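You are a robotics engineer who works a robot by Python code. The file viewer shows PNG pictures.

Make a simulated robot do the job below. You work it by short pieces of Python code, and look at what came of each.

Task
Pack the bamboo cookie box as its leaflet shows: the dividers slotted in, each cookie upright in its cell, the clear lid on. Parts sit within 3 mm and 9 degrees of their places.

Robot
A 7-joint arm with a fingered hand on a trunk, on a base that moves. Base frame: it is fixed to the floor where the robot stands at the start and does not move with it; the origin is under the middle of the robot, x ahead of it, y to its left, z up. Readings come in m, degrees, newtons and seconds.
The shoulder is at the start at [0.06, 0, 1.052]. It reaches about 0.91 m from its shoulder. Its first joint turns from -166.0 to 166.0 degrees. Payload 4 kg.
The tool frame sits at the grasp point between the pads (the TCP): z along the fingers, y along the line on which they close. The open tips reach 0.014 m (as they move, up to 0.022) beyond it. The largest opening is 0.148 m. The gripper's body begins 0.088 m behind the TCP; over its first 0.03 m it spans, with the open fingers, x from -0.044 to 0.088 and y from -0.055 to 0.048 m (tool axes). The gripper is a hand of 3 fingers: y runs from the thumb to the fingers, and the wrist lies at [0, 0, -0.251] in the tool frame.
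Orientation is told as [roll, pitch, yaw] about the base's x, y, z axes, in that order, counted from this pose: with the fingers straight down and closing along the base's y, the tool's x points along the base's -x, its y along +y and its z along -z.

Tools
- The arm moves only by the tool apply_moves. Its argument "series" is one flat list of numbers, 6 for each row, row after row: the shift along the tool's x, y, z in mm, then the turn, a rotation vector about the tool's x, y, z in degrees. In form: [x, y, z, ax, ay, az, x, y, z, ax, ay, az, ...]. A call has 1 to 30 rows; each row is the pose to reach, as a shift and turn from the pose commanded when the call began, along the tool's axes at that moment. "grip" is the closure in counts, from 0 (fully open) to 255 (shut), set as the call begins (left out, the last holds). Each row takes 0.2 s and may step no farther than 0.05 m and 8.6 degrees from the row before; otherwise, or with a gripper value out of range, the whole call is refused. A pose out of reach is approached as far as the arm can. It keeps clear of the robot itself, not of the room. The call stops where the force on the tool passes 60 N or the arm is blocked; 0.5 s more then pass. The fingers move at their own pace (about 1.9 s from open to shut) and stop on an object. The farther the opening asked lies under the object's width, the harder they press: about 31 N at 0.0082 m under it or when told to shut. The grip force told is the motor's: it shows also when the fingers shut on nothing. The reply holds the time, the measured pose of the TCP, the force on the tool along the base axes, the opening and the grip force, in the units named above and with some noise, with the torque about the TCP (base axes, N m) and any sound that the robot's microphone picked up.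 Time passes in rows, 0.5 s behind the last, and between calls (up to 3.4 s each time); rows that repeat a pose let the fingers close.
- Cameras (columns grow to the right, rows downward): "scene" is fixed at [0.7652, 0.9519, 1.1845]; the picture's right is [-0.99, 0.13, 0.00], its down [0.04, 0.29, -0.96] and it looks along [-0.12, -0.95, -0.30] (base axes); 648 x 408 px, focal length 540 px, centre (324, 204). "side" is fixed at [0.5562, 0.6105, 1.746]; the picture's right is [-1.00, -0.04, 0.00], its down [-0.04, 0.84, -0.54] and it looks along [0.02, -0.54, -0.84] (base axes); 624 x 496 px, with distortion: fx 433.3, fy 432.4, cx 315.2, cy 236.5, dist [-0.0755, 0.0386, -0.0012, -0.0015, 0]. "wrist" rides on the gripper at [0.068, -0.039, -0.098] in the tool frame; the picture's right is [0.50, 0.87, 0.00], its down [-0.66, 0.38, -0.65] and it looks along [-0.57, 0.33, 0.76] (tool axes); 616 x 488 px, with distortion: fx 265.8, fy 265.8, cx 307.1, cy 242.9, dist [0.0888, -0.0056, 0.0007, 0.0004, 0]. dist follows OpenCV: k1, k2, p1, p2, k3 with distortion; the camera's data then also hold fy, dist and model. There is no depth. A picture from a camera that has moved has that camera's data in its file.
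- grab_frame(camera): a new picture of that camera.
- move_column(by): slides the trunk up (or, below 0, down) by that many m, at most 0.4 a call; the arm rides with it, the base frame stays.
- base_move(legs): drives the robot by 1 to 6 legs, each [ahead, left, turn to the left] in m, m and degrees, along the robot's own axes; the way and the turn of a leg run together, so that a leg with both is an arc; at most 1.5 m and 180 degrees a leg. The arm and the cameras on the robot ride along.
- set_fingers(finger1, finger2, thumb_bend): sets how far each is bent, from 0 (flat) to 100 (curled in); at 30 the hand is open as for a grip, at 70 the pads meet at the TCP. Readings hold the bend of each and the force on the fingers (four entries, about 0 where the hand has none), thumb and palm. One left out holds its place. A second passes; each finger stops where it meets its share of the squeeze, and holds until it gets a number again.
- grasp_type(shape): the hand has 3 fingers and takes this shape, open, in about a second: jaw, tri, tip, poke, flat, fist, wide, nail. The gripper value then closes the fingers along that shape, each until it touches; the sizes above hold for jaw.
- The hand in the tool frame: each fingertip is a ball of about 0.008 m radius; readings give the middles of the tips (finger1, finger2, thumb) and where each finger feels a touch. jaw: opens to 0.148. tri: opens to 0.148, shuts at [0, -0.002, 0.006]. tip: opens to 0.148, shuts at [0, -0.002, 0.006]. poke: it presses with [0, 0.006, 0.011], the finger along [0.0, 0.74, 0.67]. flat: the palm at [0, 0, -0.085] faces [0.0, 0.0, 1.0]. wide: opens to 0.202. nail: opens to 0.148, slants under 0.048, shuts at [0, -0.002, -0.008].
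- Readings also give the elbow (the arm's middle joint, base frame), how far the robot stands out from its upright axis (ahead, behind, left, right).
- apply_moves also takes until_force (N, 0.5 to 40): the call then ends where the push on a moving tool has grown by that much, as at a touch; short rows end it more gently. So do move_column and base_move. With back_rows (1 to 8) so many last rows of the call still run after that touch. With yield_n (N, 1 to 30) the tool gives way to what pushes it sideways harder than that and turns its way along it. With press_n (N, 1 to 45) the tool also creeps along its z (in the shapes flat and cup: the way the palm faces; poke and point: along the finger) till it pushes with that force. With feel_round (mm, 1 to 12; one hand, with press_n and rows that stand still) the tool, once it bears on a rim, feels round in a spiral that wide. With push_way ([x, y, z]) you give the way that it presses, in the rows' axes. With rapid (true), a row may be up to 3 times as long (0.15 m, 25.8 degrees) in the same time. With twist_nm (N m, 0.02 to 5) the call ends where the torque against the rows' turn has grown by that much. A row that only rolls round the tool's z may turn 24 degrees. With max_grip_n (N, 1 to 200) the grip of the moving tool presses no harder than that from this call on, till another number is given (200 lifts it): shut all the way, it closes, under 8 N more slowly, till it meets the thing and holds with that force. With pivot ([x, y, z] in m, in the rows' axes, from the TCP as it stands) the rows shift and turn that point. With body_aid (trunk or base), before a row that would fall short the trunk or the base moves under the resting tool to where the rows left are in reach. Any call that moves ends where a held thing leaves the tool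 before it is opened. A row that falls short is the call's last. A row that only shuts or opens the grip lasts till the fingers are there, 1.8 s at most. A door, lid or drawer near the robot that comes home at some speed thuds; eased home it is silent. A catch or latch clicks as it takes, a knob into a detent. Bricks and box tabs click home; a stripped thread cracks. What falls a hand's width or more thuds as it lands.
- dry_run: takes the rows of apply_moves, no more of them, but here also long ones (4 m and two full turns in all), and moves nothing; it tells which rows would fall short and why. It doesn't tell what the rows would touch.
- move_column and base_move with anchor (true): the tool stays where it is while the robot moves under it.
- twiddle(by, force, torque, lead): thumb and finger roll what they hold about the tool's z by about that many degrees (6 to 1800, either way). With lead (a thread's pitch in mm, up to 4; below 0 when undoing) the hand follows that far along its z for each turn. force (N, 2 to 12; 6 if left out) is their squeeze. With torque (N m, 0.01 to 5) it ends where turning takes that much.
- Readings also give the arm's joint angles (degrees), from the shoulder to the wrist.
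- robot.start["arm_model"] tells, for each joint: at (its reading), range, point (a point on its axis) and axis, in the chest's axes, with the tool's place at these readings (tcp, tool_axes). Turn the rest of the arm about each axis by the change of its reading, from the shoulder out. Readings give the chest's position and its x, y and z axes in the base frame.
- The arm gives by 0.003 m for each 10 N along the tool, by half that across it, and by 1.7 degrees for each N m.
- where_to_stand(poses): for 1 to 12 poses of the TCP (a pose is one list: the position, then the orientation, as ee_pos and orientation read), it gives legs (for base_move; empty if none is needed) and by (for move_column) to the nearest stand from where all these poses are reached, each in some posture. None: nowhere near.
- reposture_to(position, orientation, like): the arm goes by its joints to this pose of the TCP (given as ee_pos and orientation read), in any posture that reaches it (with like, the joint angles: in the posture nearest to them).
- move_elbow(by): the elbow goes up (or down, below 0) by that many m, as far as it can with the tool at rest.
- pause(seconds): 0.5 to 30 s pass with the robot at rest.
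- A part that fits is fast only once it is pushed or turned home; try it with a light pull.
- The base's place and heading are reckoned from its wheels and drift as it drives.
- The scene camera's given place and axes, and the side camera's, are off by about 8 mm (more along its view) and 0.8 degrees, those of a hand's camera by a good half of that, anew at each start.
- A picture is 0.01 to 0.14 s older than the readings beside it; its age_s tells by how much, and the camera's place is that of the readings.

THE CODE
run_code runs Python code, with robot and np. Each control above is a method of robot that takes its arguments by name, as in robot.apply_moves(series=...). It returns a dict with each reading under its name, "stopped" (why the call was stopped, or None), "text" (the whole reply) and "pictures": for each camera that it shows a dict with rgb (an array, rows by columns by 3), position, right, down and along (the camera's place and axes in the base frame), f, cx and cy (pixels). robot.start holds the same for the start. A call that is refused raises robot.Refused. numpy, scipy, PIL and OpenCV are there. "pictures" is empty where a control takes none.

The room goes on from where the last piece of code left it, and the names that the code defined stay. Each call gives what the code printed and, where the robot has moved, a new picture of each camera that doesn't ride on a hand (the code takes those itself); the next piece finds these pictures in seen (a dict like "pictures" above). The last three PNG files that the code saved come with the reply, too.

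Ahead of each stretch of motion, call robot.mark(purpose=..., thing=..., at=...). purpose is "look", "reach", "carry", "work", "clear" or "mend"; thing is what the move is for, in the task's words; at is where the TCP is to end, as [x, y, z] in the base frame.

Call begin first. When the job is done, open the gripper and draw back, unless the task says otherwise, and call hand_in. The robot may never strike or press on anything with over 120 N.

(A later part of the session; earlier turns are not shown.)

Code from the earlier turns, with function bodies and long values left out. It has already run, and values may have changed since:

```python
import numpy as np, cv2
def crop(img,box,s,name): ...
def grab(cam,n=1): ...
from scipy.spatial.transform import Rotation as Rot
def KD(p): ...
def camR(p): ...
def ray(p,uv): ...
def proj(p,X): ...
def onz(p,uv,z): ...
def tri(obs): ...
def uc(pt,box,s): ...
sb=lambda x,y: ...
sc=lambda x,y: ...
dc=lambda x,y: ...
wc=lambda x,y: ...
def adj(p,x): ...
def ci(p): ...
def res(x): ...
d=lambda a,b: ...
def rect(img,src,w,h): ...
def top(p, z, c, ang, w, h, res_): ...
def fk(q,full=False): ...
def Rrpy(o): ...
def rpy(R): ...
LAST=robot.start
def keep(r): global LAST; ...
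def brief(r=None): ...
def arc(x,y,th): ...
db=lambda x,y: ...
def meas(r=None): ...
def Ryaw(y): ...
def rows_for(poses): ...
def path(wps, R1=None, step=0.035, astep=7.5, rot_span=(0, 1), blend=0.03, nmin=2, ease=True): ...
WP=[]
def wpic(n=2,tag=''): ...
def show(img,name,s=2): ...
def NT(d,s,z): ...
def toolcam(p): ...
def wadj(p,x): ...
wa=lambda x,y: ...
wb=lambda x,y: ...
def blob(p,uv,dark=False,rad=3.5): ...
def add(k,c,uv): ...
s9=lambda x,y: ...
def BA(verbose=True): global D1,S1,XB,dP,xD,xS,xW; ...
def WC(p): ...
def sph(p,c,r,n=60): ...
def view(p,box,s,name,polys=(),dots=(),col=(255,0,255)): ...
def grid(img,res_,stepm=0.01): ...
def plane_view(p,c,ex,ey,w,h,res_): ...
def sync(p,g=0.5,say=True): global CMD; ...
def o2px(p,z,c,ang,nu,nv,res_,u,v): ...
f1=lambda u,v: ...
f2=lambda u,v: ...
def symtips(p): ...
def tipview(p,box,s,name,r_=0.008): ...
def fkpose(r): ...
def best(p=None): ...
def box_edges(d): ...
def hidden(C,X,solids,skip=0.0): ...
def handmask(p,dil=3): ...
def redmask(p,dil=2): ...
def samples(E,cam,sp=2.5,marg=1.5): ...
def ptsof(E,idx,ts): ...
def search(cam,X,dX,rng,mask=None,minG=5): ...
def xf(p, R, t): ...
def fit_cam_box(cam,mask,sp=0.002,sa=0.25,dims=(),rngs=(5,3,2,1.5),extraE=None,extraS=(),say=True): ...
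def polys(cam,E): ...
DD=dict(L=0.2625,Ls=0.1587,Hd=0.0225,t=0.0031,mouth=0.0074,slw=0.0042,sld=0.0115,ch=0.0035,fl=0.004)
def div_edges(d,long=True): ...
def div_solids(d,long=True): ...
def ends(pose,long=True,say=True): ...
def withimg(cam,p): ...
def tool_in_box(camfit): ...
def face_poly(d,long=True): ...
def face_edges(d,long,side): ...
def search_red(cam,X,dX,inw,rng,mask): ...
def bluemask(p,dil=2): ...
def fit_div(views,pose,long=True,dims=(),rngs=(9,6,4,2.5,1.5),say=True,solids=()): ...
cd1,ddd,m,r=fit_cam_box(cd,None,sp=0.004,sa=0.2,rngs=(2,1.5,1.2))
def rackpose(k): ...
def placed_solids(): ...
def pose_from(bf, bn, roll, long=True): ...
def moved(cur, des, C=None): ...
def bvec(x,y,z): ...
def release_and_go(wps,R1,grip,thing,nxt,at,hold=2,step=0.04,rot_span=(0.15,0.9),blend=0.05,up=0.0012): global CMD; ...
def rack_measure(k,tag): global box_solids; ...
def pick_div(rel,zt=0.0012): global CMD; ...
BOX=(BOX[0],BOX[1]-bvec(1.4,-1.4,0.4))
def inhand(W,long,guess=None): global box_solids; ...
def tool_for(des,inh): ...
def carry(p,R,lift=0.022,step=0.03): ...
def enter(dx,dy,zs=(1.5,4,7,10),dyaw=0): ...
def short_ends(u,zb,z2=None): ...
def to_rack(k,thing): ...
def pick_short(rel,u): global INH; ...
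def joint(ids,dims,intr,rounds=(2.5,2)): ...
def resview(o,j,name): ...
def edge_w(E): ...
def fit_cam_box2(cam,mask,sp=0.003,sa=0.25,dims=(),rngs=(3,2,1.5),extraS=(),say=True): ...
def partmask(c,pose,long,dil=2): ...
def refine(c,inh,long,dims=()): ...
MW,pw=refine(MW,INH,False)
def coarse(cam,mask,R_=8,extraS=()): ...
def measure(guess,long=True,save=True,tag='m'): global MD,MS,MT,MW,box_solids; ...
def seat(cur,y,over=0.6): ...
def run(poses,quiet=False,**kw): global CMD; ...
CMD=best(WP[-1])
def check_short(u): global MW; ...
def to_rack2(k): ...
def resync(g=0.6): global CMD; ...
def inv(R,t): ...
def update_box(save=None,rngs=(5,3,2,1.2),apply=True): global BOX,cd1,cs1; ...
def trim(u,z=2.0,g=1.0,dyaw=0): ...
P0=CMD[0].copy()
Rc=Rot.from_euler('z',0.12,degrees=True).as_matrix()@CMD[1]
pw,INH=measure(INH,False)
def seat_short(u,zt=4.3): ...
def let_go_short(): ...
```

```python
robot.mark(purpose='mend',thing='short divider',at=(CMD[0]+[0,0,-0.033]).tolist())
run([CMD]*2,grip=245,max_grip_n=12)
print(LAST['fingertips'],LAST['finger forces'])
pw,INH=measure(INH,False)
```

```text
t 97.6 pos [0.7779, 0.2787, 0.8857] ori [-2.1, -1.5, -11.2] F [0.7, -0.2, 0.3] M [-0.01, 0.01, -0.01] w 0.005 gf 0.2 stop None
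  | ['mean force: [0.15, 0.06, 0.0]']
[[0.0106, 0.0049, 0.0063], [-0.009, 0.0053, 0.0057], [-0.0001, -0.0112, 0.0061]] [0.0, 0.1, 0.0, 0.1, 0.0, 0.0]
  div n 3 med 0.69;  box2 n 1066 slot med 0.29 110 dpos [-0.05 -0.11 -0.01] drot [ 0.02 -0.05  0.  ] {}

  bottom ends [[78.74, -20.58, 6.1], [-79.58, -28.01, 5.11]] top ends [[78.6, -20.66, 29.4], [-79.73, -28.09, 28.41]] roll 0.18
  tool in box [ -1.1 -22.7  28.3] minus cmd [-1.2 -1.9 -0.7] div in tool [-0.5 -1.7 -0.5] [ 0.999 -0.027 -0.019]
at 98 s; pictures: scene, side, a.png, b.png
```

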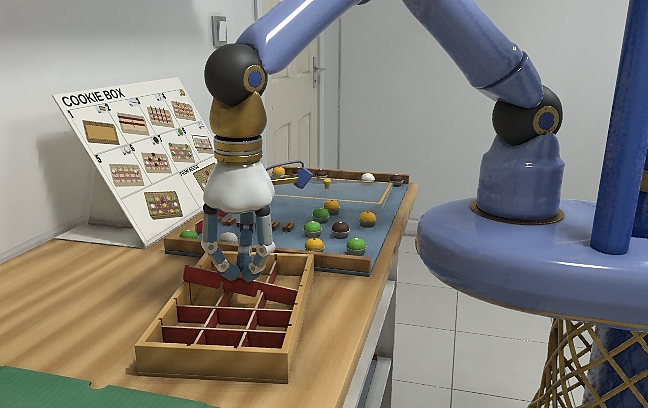

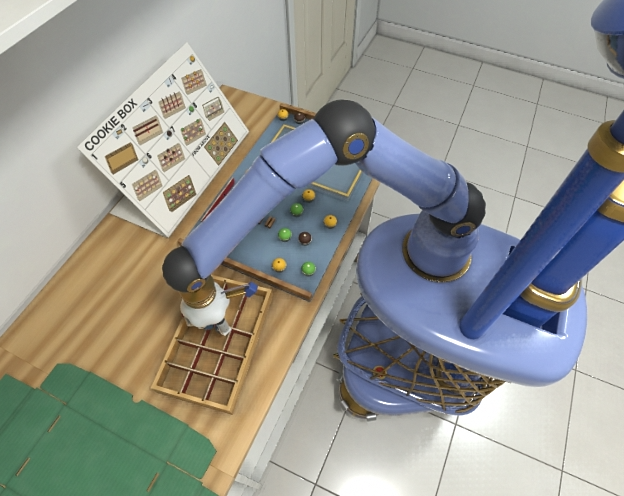

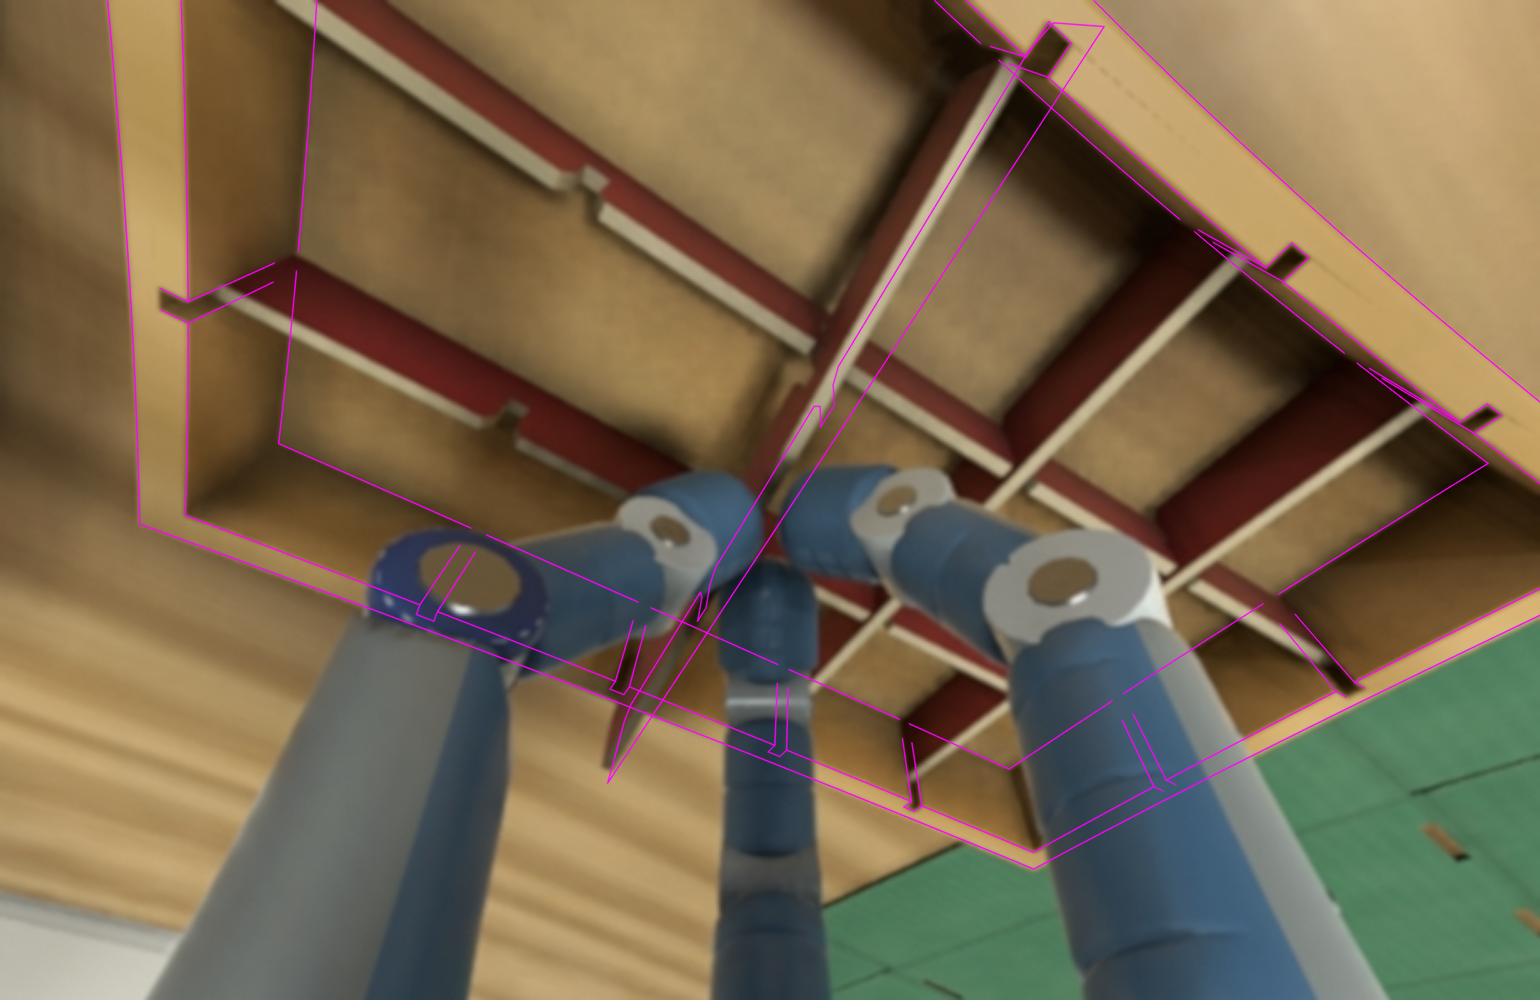

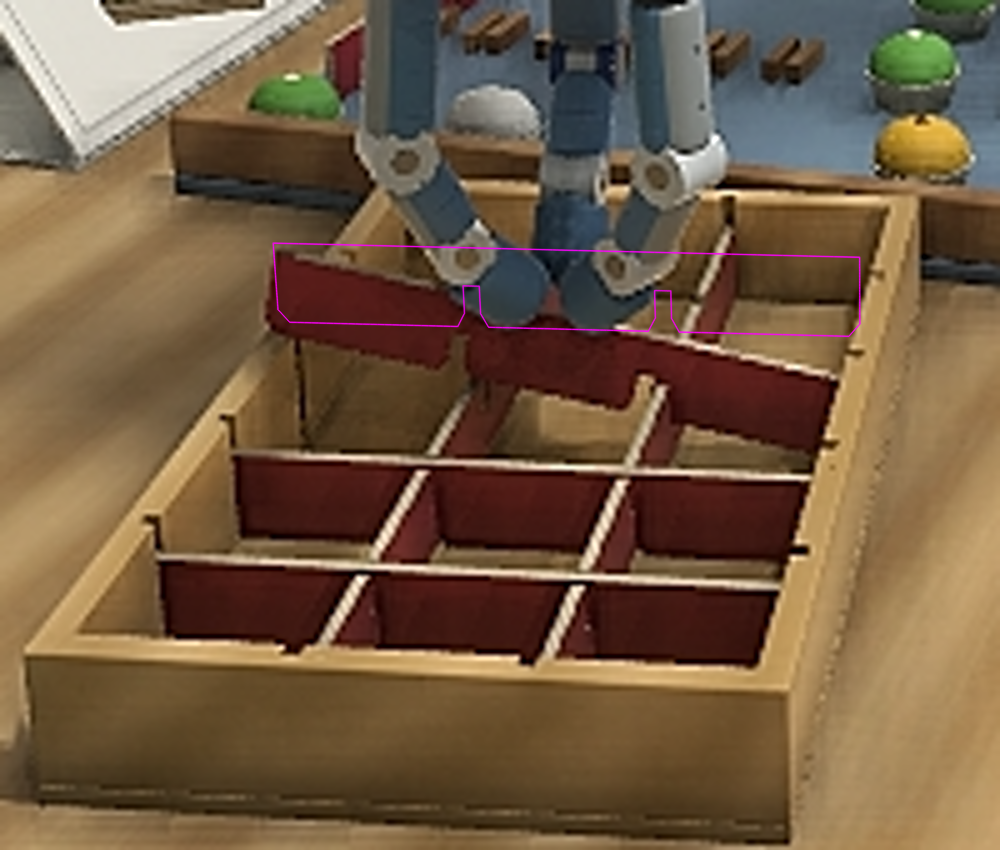

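```python
W=WP[-1]; D=grab('side',3); cD=withimg(cd1,D)
u5=lambda x,y:uc((x,y),(130,215),5); u25=lambda x,y:uc((x,y),(0,0),2.5)
Xf,e=tri([(MS,u5(274,250)),(MW,u25(607,768))]); print(Xf*1000,e)
Xn,e=tri([(MS,u5(838,378)),(MW,u25(1012,62))]); print(Xn*1000,e)
y=Xn-Xf; y/=np.linalg.norm(y); x=np.cross(y,[0,0,1.]); x/=np.linalg.norm(x); z=np.cross(x,y)
g=(np.c_[x,y,z],Xf+y*DD['Ls']/2)
po,_,o=fit_div([(MW,bluemask(W),1),(MS,bluemask(MS,1),1)],g,False,rngs=(6,4,2.5,1.5),solids=placed_solids()); ends(po,False)
view(MW,(200,0,480,330),4.5,'a.png',polys(xf(MW,*po),face_edges(DD,False,-1)),[o[0]])
view(MS,(170,245,310,320),10,'b.png',polys(xf(MS,*po),face_edges(DD,False,1)),[o[1]])
view(cD,(165,275,275,365),11,'c.png',polys(xf(cD,*po),face_edges(DD,False,1)))
```

```text
[ 79.68923253 -23.12987575  25.15193823] [[0.1, 0.2], [-0.2, 0.4]]
[-74.61267154 -27.31333896  -8.00904748] [[0.8, -0.0], [-1.8, 3.6]]
  div n 19 med 0.08;  div n 106 med 0.13;
  bottom ends [[84.12, -22.49, 2.45], [-70.72, -26.81, -31.15]] top ends [[79.19, -22.95, 25.22], [-75.65, -27.27, -8.38]] roll 0.77
at 98 s; pictures: a.png, b.png, c.png
```

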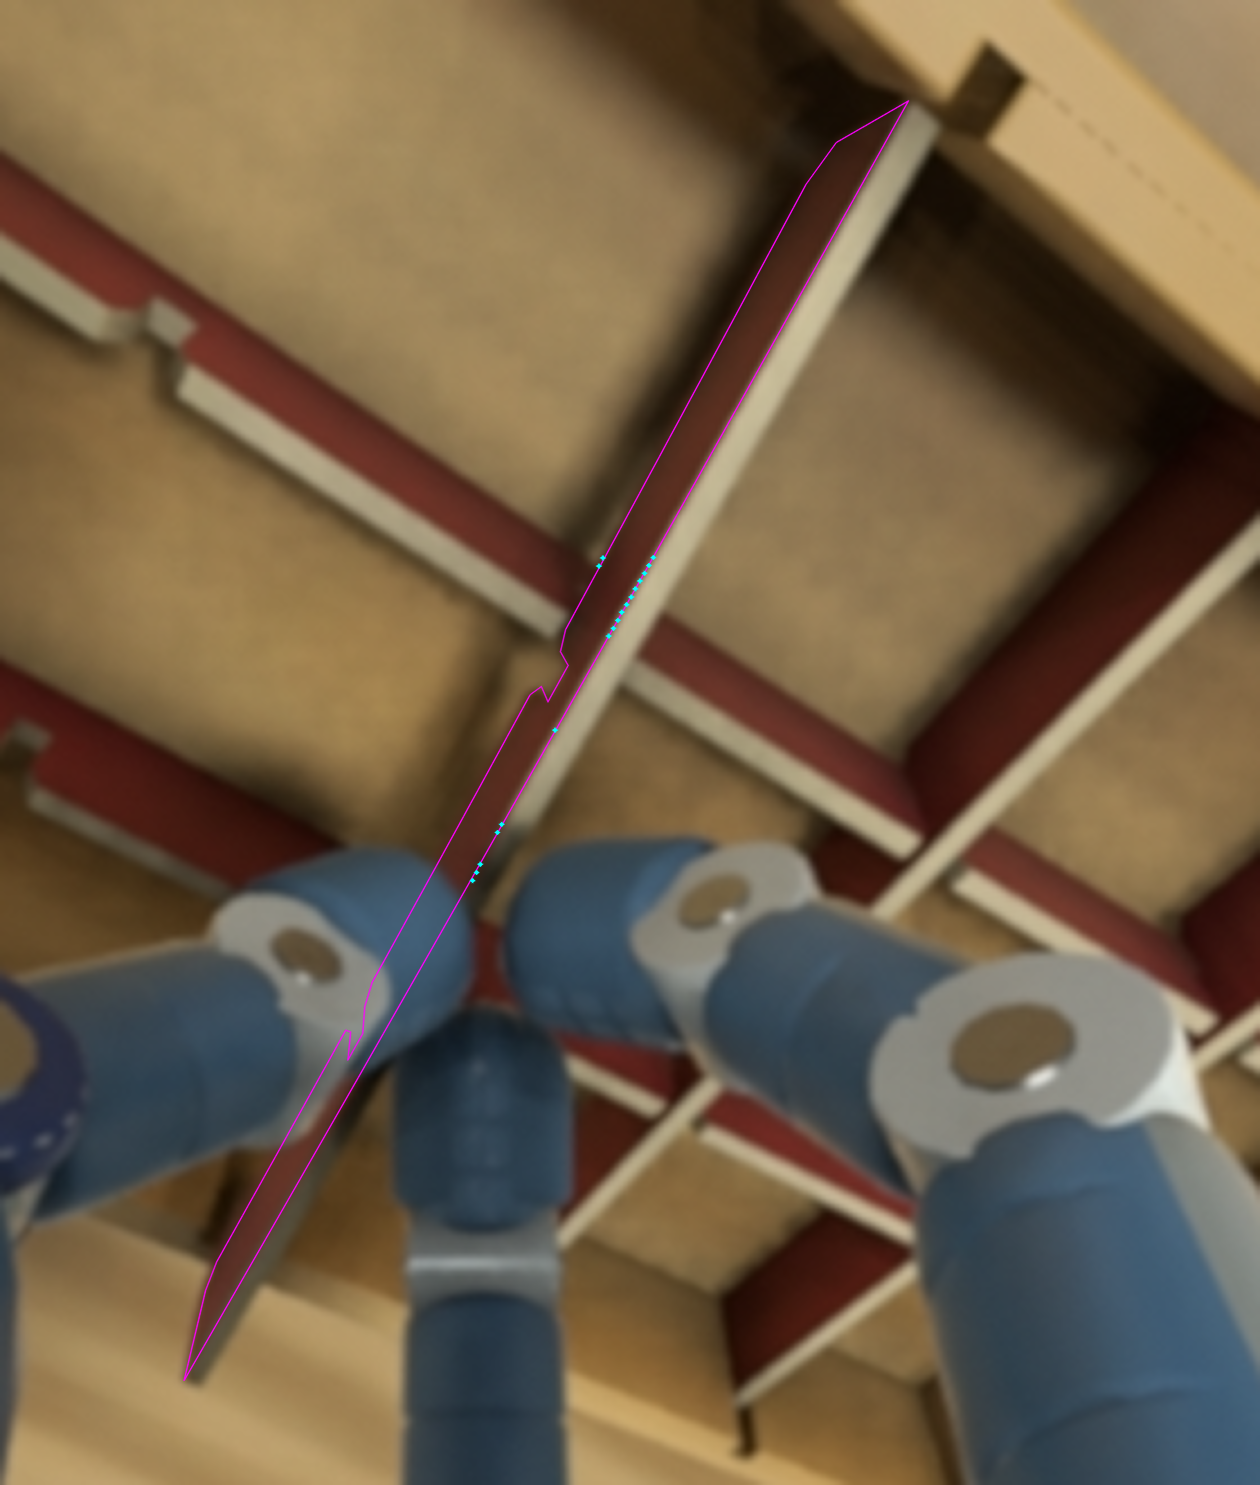

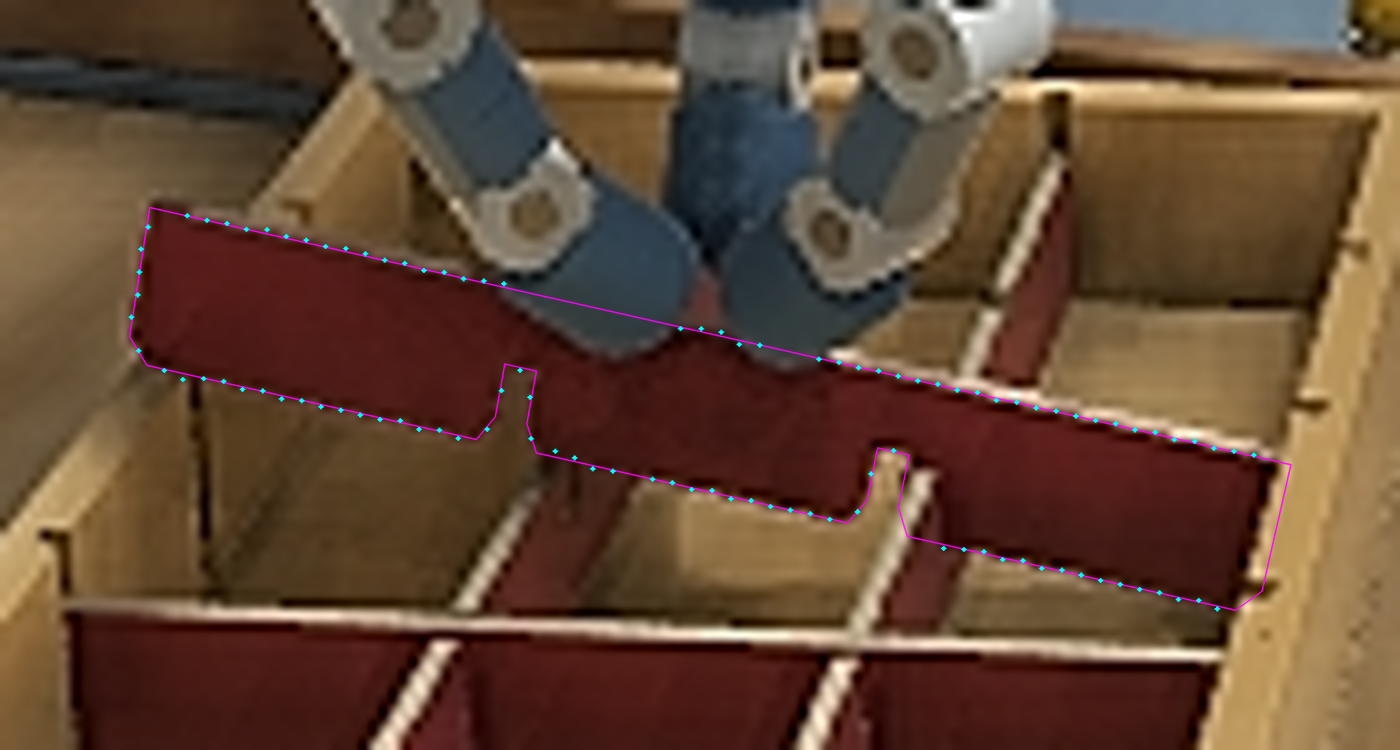

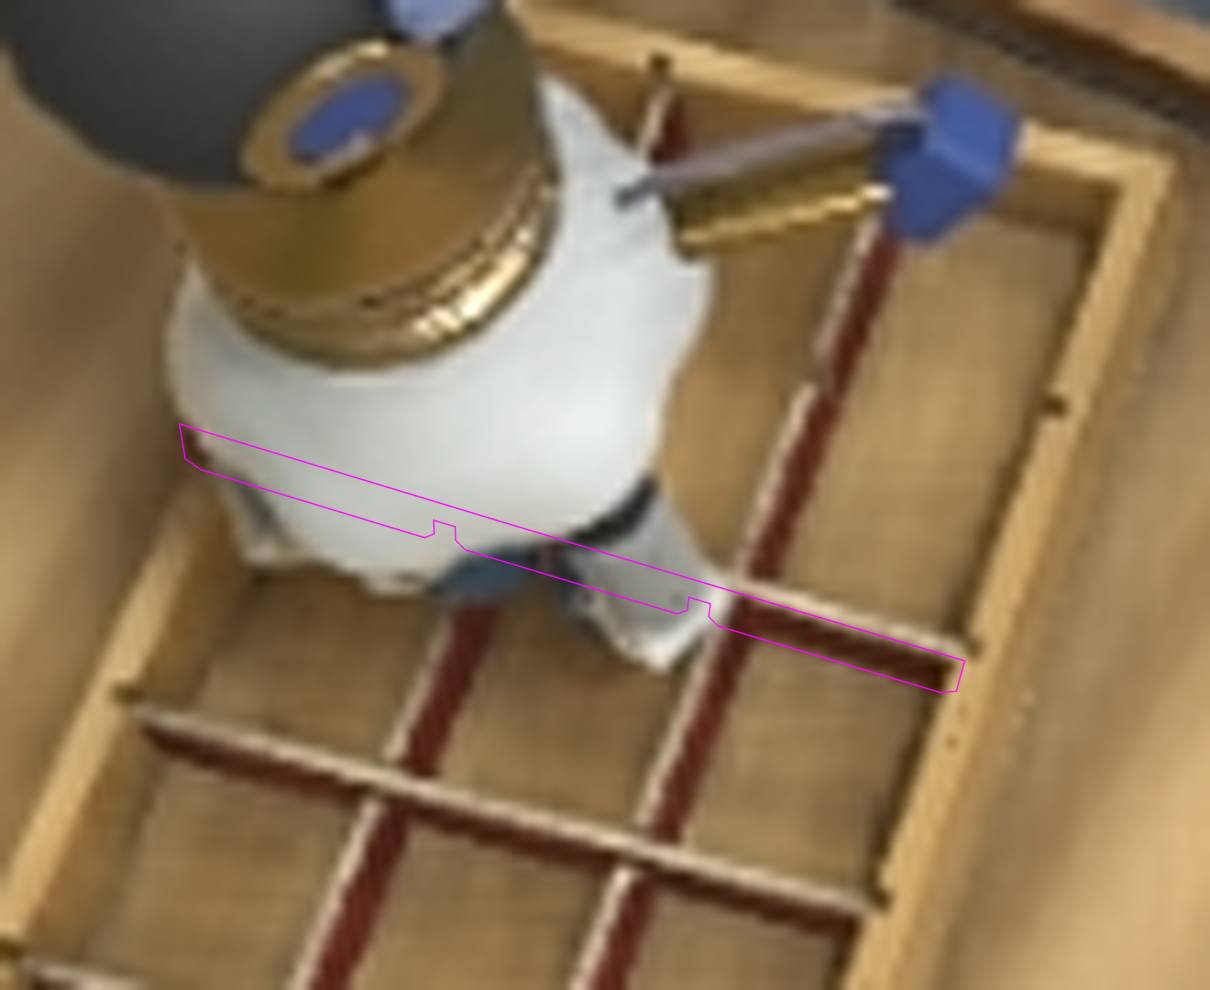

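```python
Rstd=np.array([[0,1.,0],[1,0,0],[0,0,-1]]).T
Rd=po[0]@Rstd.T; td=po[1]-Rd@np.array([0,-0.002,0.0008])
tt,Rt=MT
p=CMD[0]+BOX[0]@(td-tt)+bvec(0,0.8,0); R=BOX[0]@Rd@Rt.T@BOX[0].T@CMD[1]
print(td*1000,rpy(R))
robot.mark(purpose='mend',thing='short divider',at=p.tolist())
ps=[CMD]+path([p],R,step=0.006,astep=4,rot_span=(0,0.7))
run(ps,grip=215,until_force=3)
W=wpic(3,'regrip'); INH=inhand(W,False)
S=grab('scene',2); view(S,(170,235,310,330),9,'b.png')
```

```text
[  1.53760703 -23.12553457   9.22703367] [  0.62380575 -12.23826962 -10.92224861]
t 99.7 pos [0.7808, 0.2766, 0.8663] ori [0.2, -12.0, -10.9] F [0.8, 0.4, 0.4] M [0.01, 0.0, 0.03] w 0.0225 gf 0.2 stop None
  div n 163 med 0.07;
 in hand [ 0.3 -0.9  0.8] long axis [ 1.    -0.002 -0.   ] up [-0.     0.006 -1.   ]
at 100 s; pictures: scene, side, c.png, b.png
```

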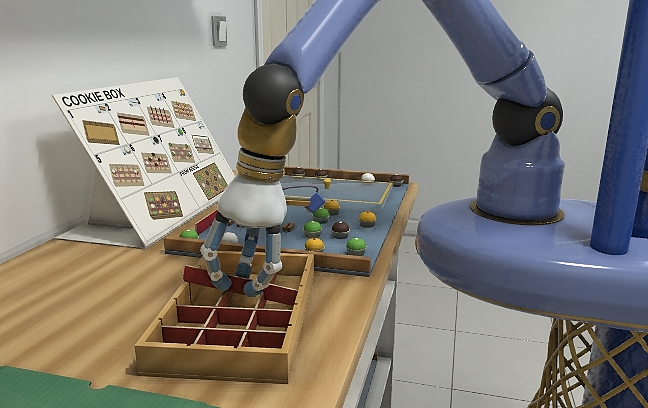

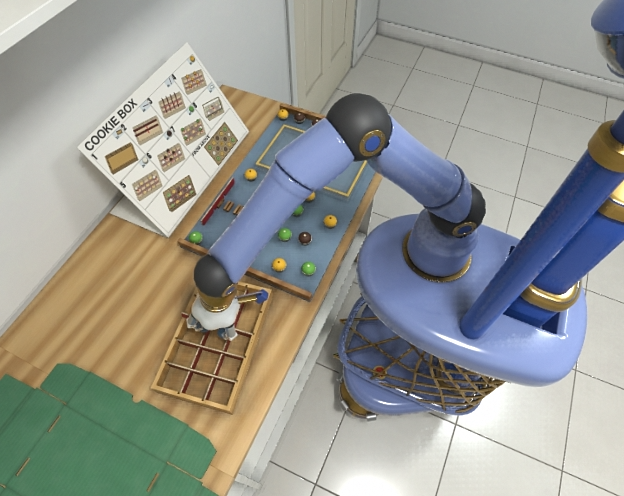

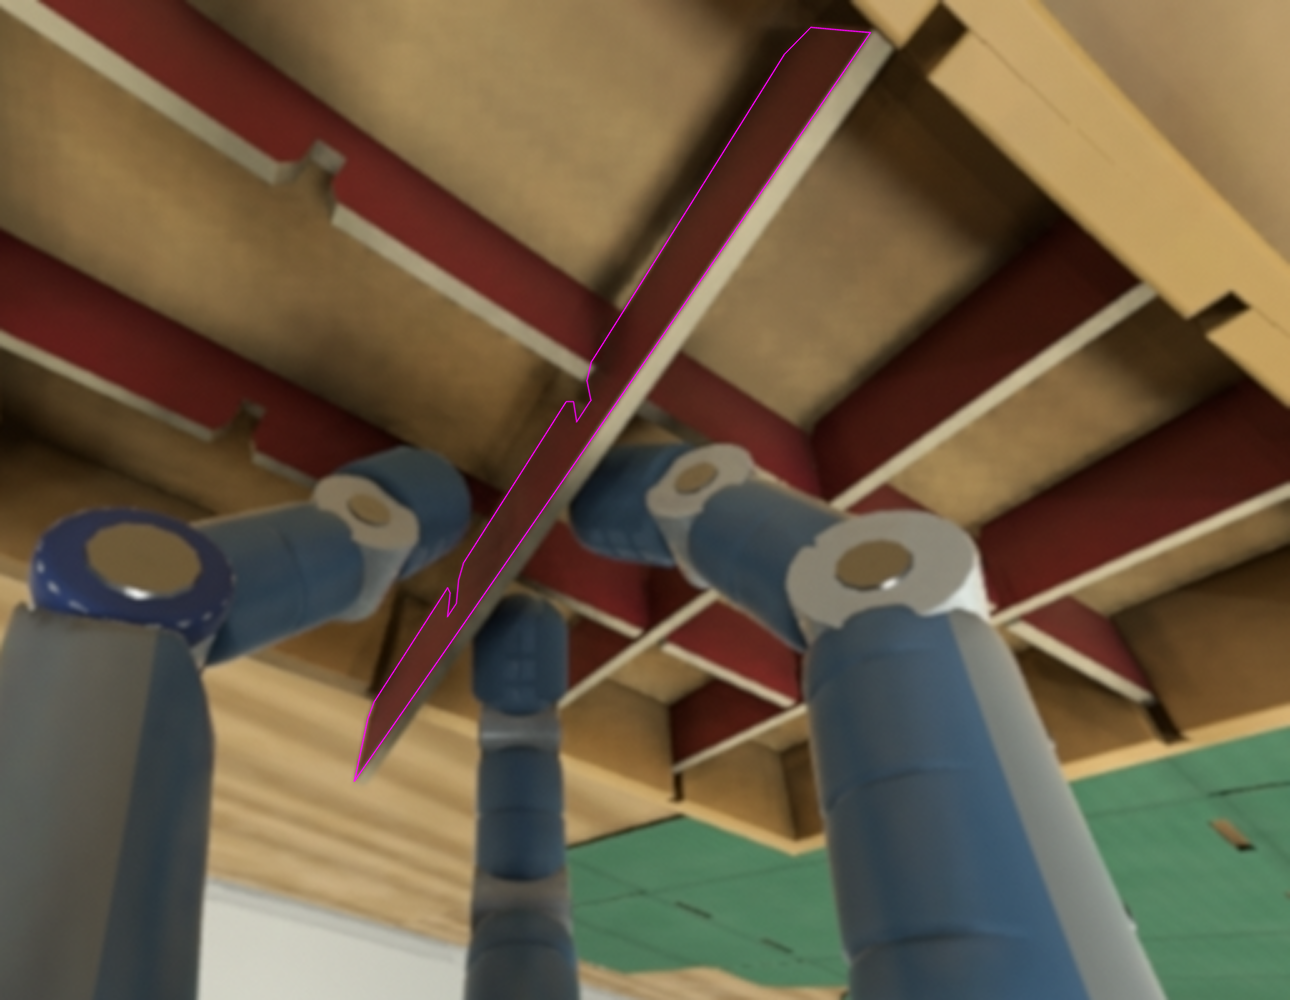

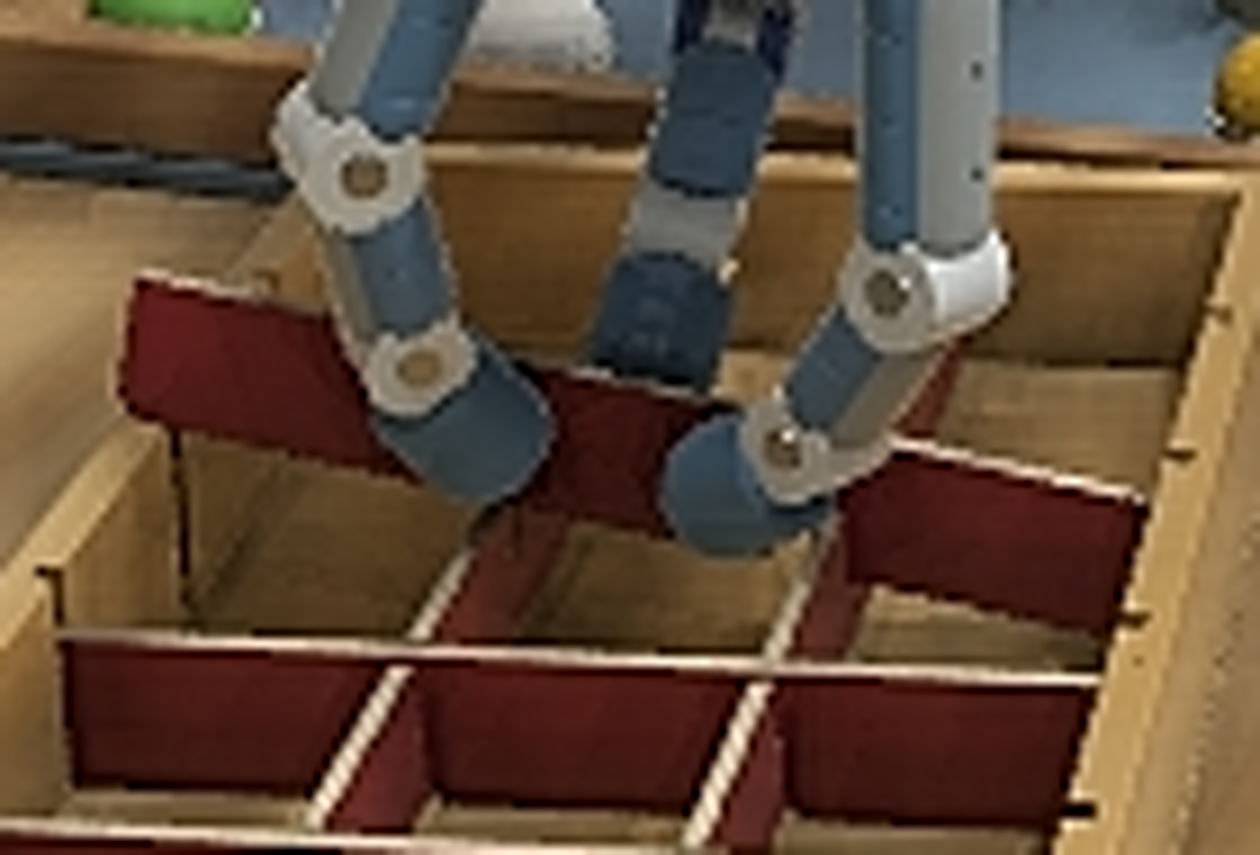

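```python
P_=(CMD[0]+CMD[1]@np.array([0,0.0008,0]),CMD[1])
run([P_]*3,grip=245,max_grip_n=12)
print(LAST['fingertips'],LAST['finger forces'])
if LAST['finger_force']>5:
    run(path([CMD[0]+bvec(1.5,0,36)],step=0.008))
    print(LAST['fingertips'],LAST['finger forces'])
    pw,INH=measure(INH,False)
```

```text
t 101.2 pos [0.7804, 0.276, 0.8672] ori [0.2, -12.0, -10.9] F [-0.1, -0.3, 0.0] M [-0.01, 0.01, 0.02] w 0.007 gf 9.2 stop None
  | ['mean force: [0.11, -0.27, -0.25]', 'touch: [[0.0041, 0.0015, 0.0052], [-0.0033, 0.001, 0.0035], [-0.0001, -0.0048, 0.0057]]']
[[0.0058, 0.0037, 0.0036], [-0.0062, 0.0041, 0.0041], [-0.0003, -0.0109, 0.005]] [7.1, 6.6, 0.0, 0.0, 7.6, 0.0]
t 102.9 pos [0.7815, 0.2767, 0.9028] ori [0.5, -11.9, -11.1] F [0.0, -0.2, 0.3] M [0.03, 0.0, -0.04] w 0.007 gf 5.0 stop None
  | ['touch: [[0.0055, -0.0004, 0.0041], [-0.0046, -0.0001, 0.0045], [0.0001, -0.0052, 0.0048]]']
[[0.0074, 0.0046, 0.0044], [-0.007, 0.0037, 0.0044], [0.0, -0.0111, 0.0048]] [4.1, 3.9, 0.0, 0.0, 5.5, 0.0]
  div n 158 med 0.04;  box2 n 838 slot med 0.26 109 dpos [ 0.05 -0.17  0.06] drot [0.03 0.02 0.  ] {}

  bottom ends [[85.76, -20.59, 37.06], [-69.21, -26.18, 4.3]] top ends [[81.01, -22.3, 59.81], [-73.96, -27.89, 27.04]] roll 3.71
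  tool in box [  3.  -22.7  44.7] minus cmd [-1.3 -3.1 -1.2] div in tool [-0.2 -2.4  1.3] [ 1.    -0.013 -0.003]
at 103 s; pictures: scene, side, a.png, b.png
```

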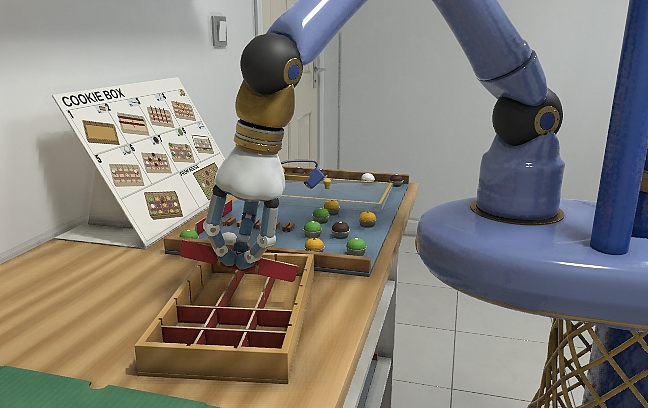

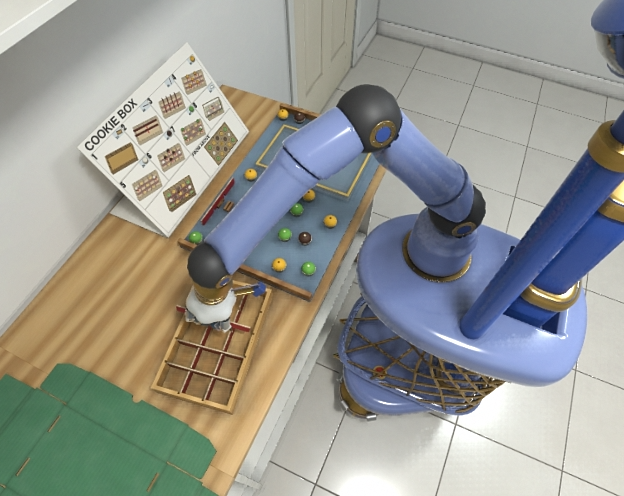

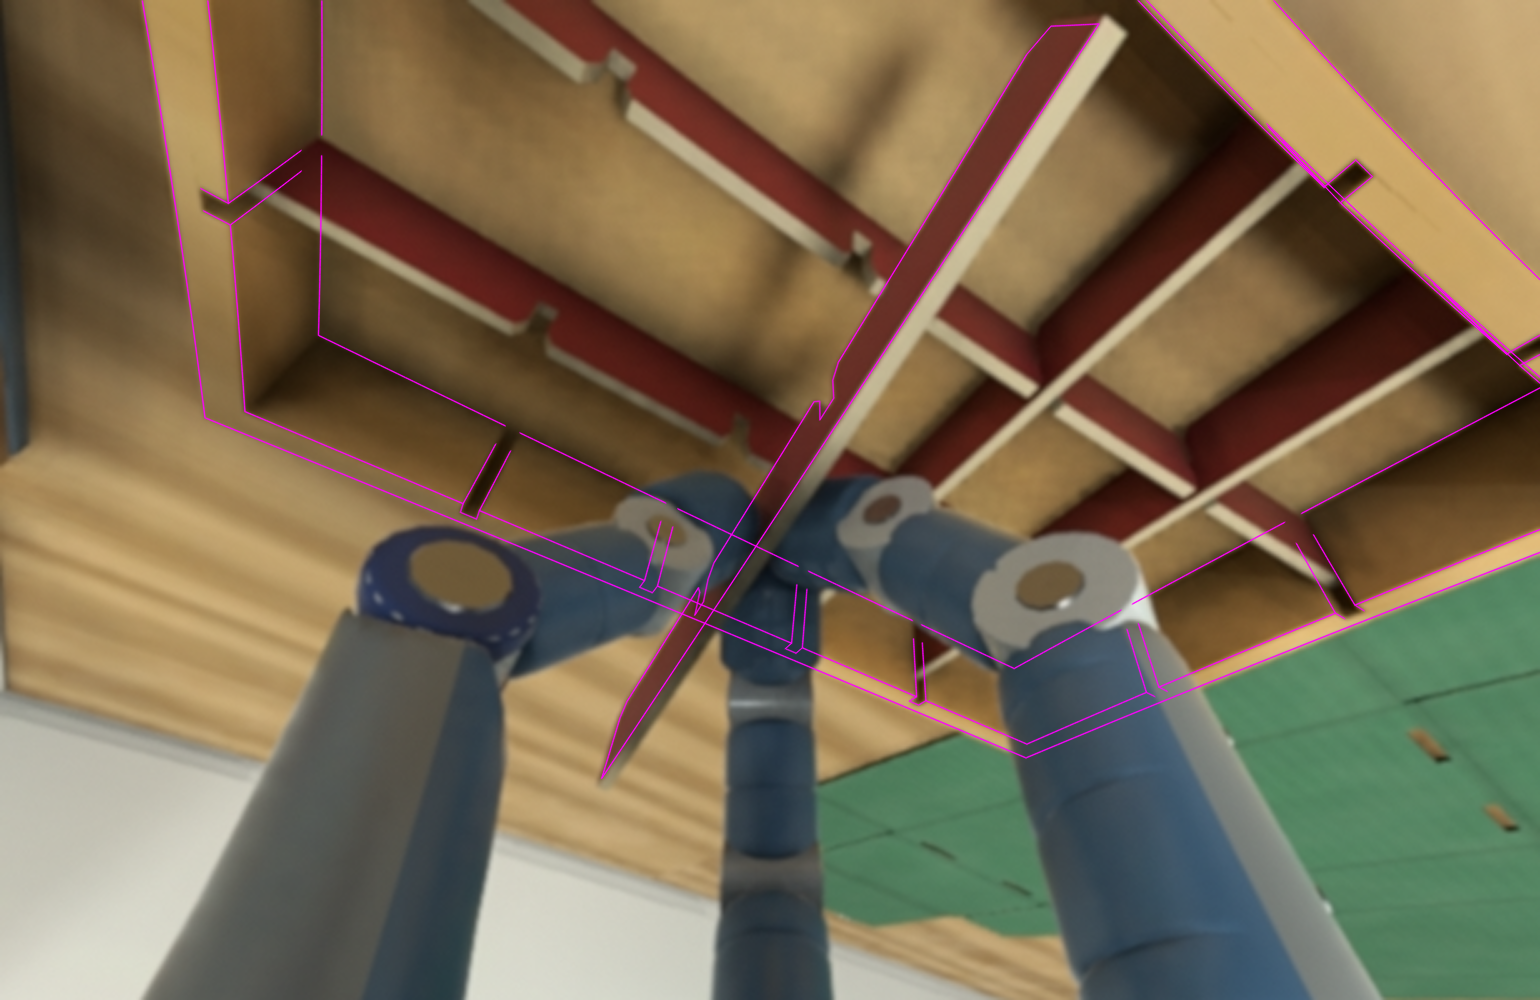

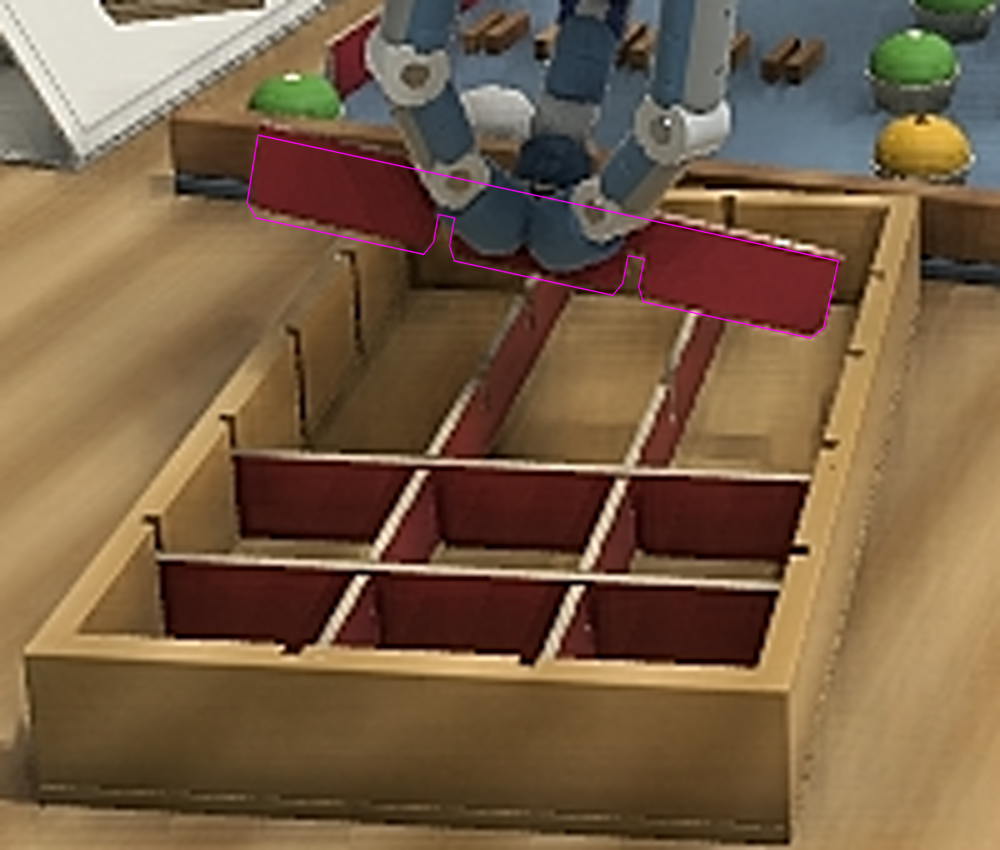

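```python
des=pose_from(*short_ends(-26,4.5),0); p,R=moved(pw,des)
run(path([p],R,step=0.005,astep=3.5,rot_span=(0,0.8)))
pw,INH=measure(INH,False)
```

```text
t 104.6 pos [0.7776, 0.2764, 0.887] ori [-3.4, -0.3, -13.1] F [-0.2, -0.3, 0.9] M [0.0, 0.01, -0.01] w 0.0078 gf 7.3 stop None
  | ['touch: [[0.0034, 0.0001, 0.0041], [-0.0047, -0.0006, 0.0039], [0.0, -0.0047, 0.0054]]']
  div n 145 med 0.03;  box2 n 1026 slot med 0.25 109 dpos [-0.11  0.11  0.07] drot [-0.03 -0.04 -0.02] {}

  bottom ends [[79.35, -27.23, 6.95], [-79.14, -26.76, 5.58]] top ends [[79.15, -27.33, 30.25], [-79.34, -26.87, 28.88]] roll 0.26
  tool in box [  0.2 -24.1  29.2] minus cmd [-1.2 -3.7 -0.5] div in tool [ 0.3 -3.  -0.1] [ 1.    -0.008  0.004]
at 105 s; pictures: scene, side, a.png, b.png
```

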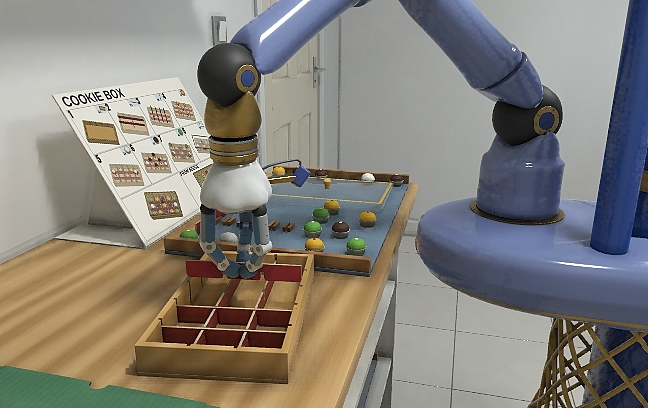

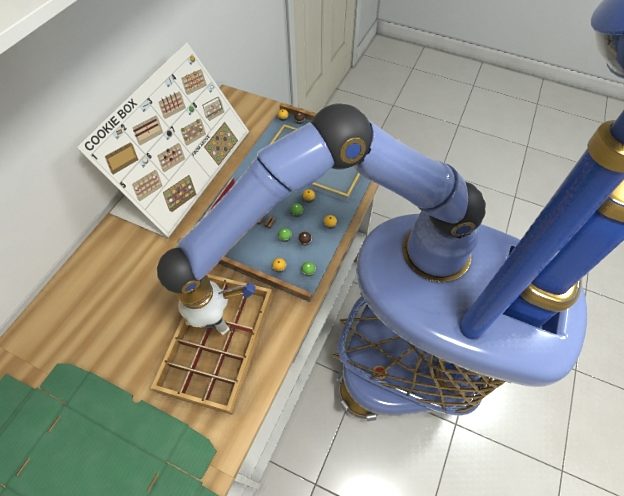

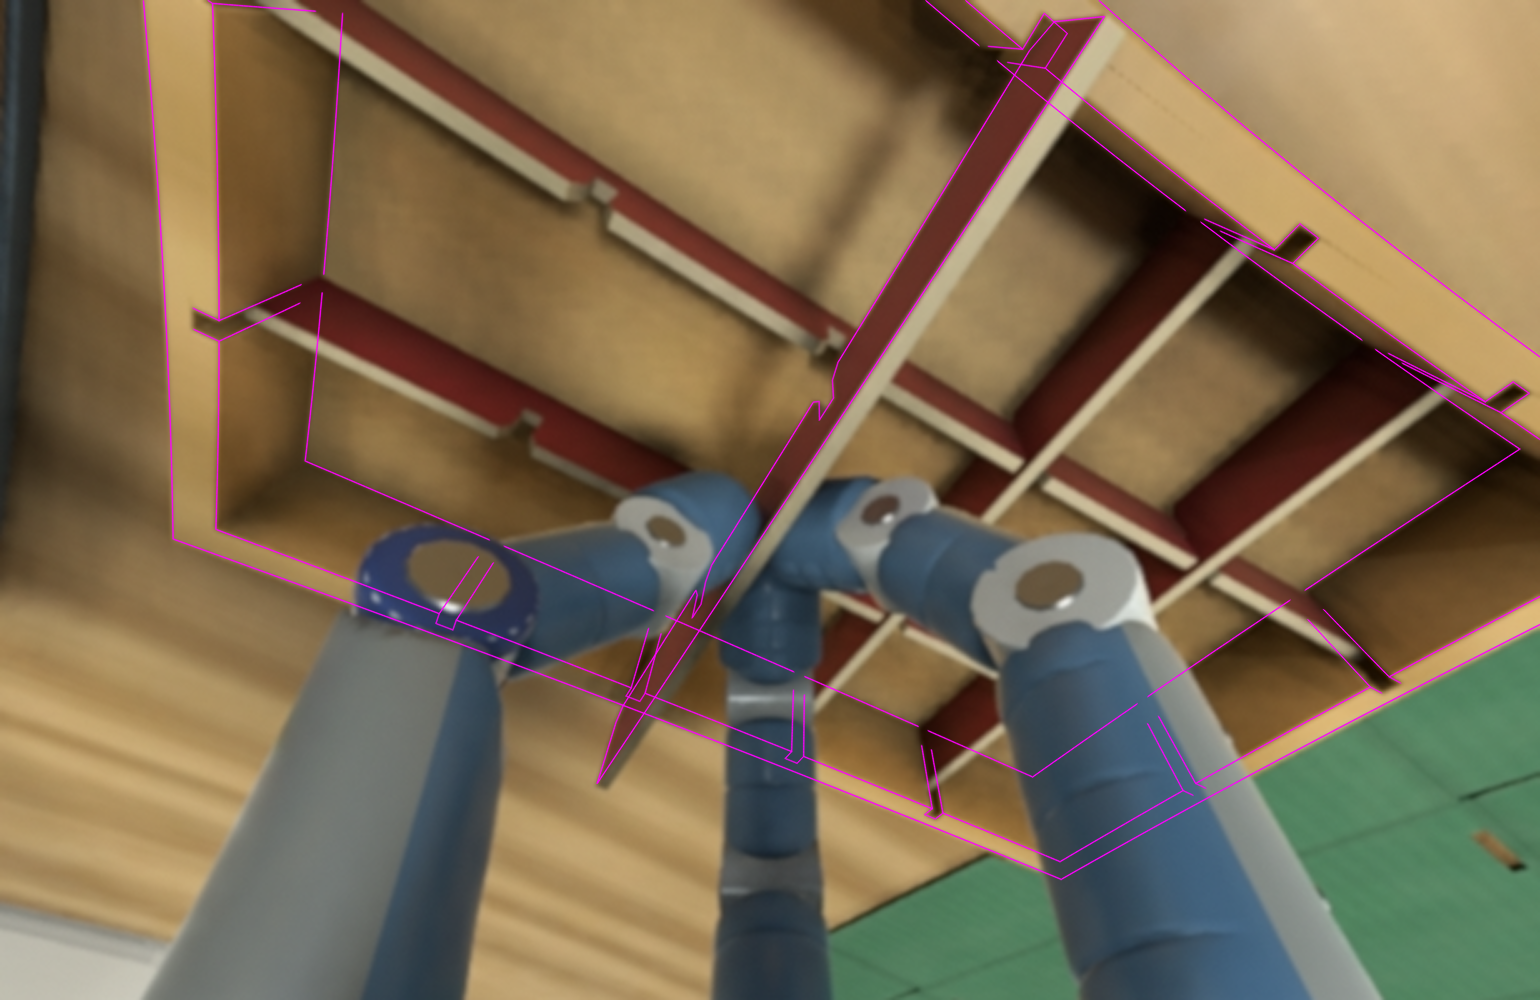

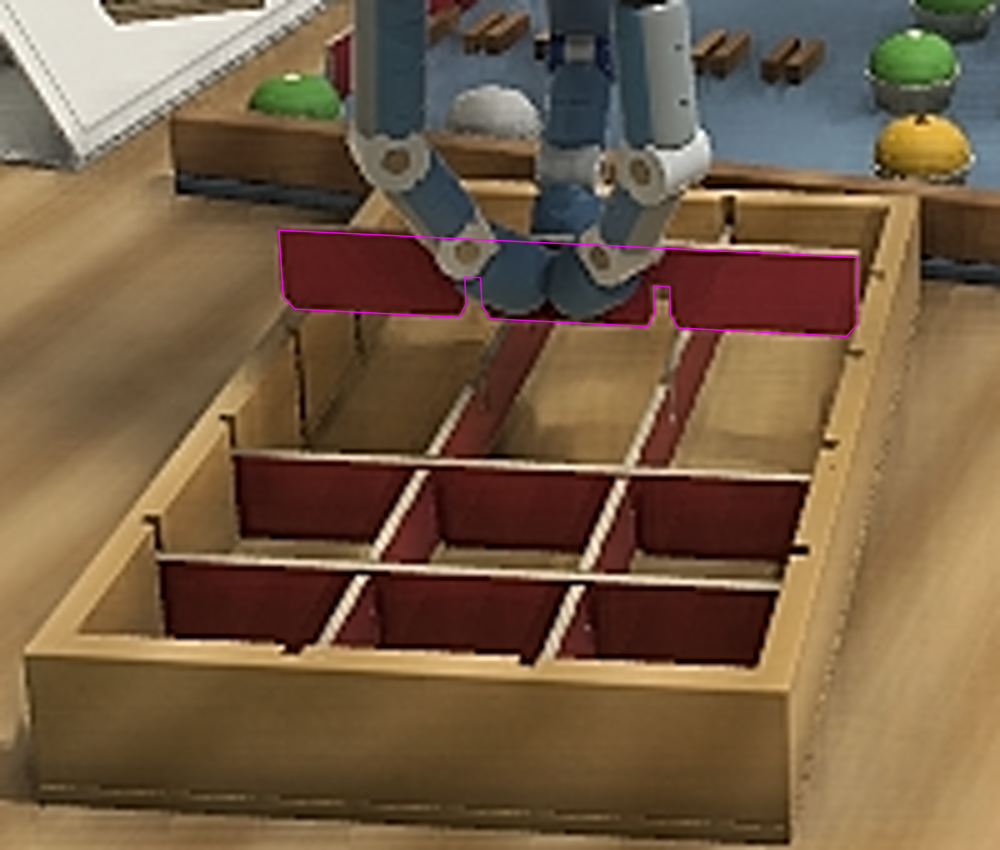

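```python
trim(-26,1.8,0.9,-0.08)
pw,INH=measure(INH,False,save=False)
```

```text
t 105.5 pos [0.7793, 0.2768, 0.8826] ori [-3.3, 0.2, -13.1] F [0.6, 0.3, -0.4] M [-0.02, -0.03, -0.02] w 0.0071 gf 6.4 stop None
  | ['touch: [[0.0041, -0.0008, 0.0051], [-0.0051, -0.0003, 0.0044], [0.0006, -0.0053, 0.0042]]']
  div n 140 med 0.04;  box2 n 1049 slot med 0.26 114 dpos [-0.09  0.04  0.08] drot [-0.02 -0.04 -0.  ] {}

  bottom ends [[80.05, -26.31, 2.09], [-78.45, -25.5, 1.55]] top ends [[79.97, -26.23, 25.39], [-78.52, -25.42, 24.85]] roll -0.2
  tool in box [  1.  -22.9  25.1] minus cmd [-0.5 -3.5 -0.1] div in tool [ 0.2 -2.9  0.1] [ 1.    -0.006  0.007]
at 105 s; pictures: scene, side
```

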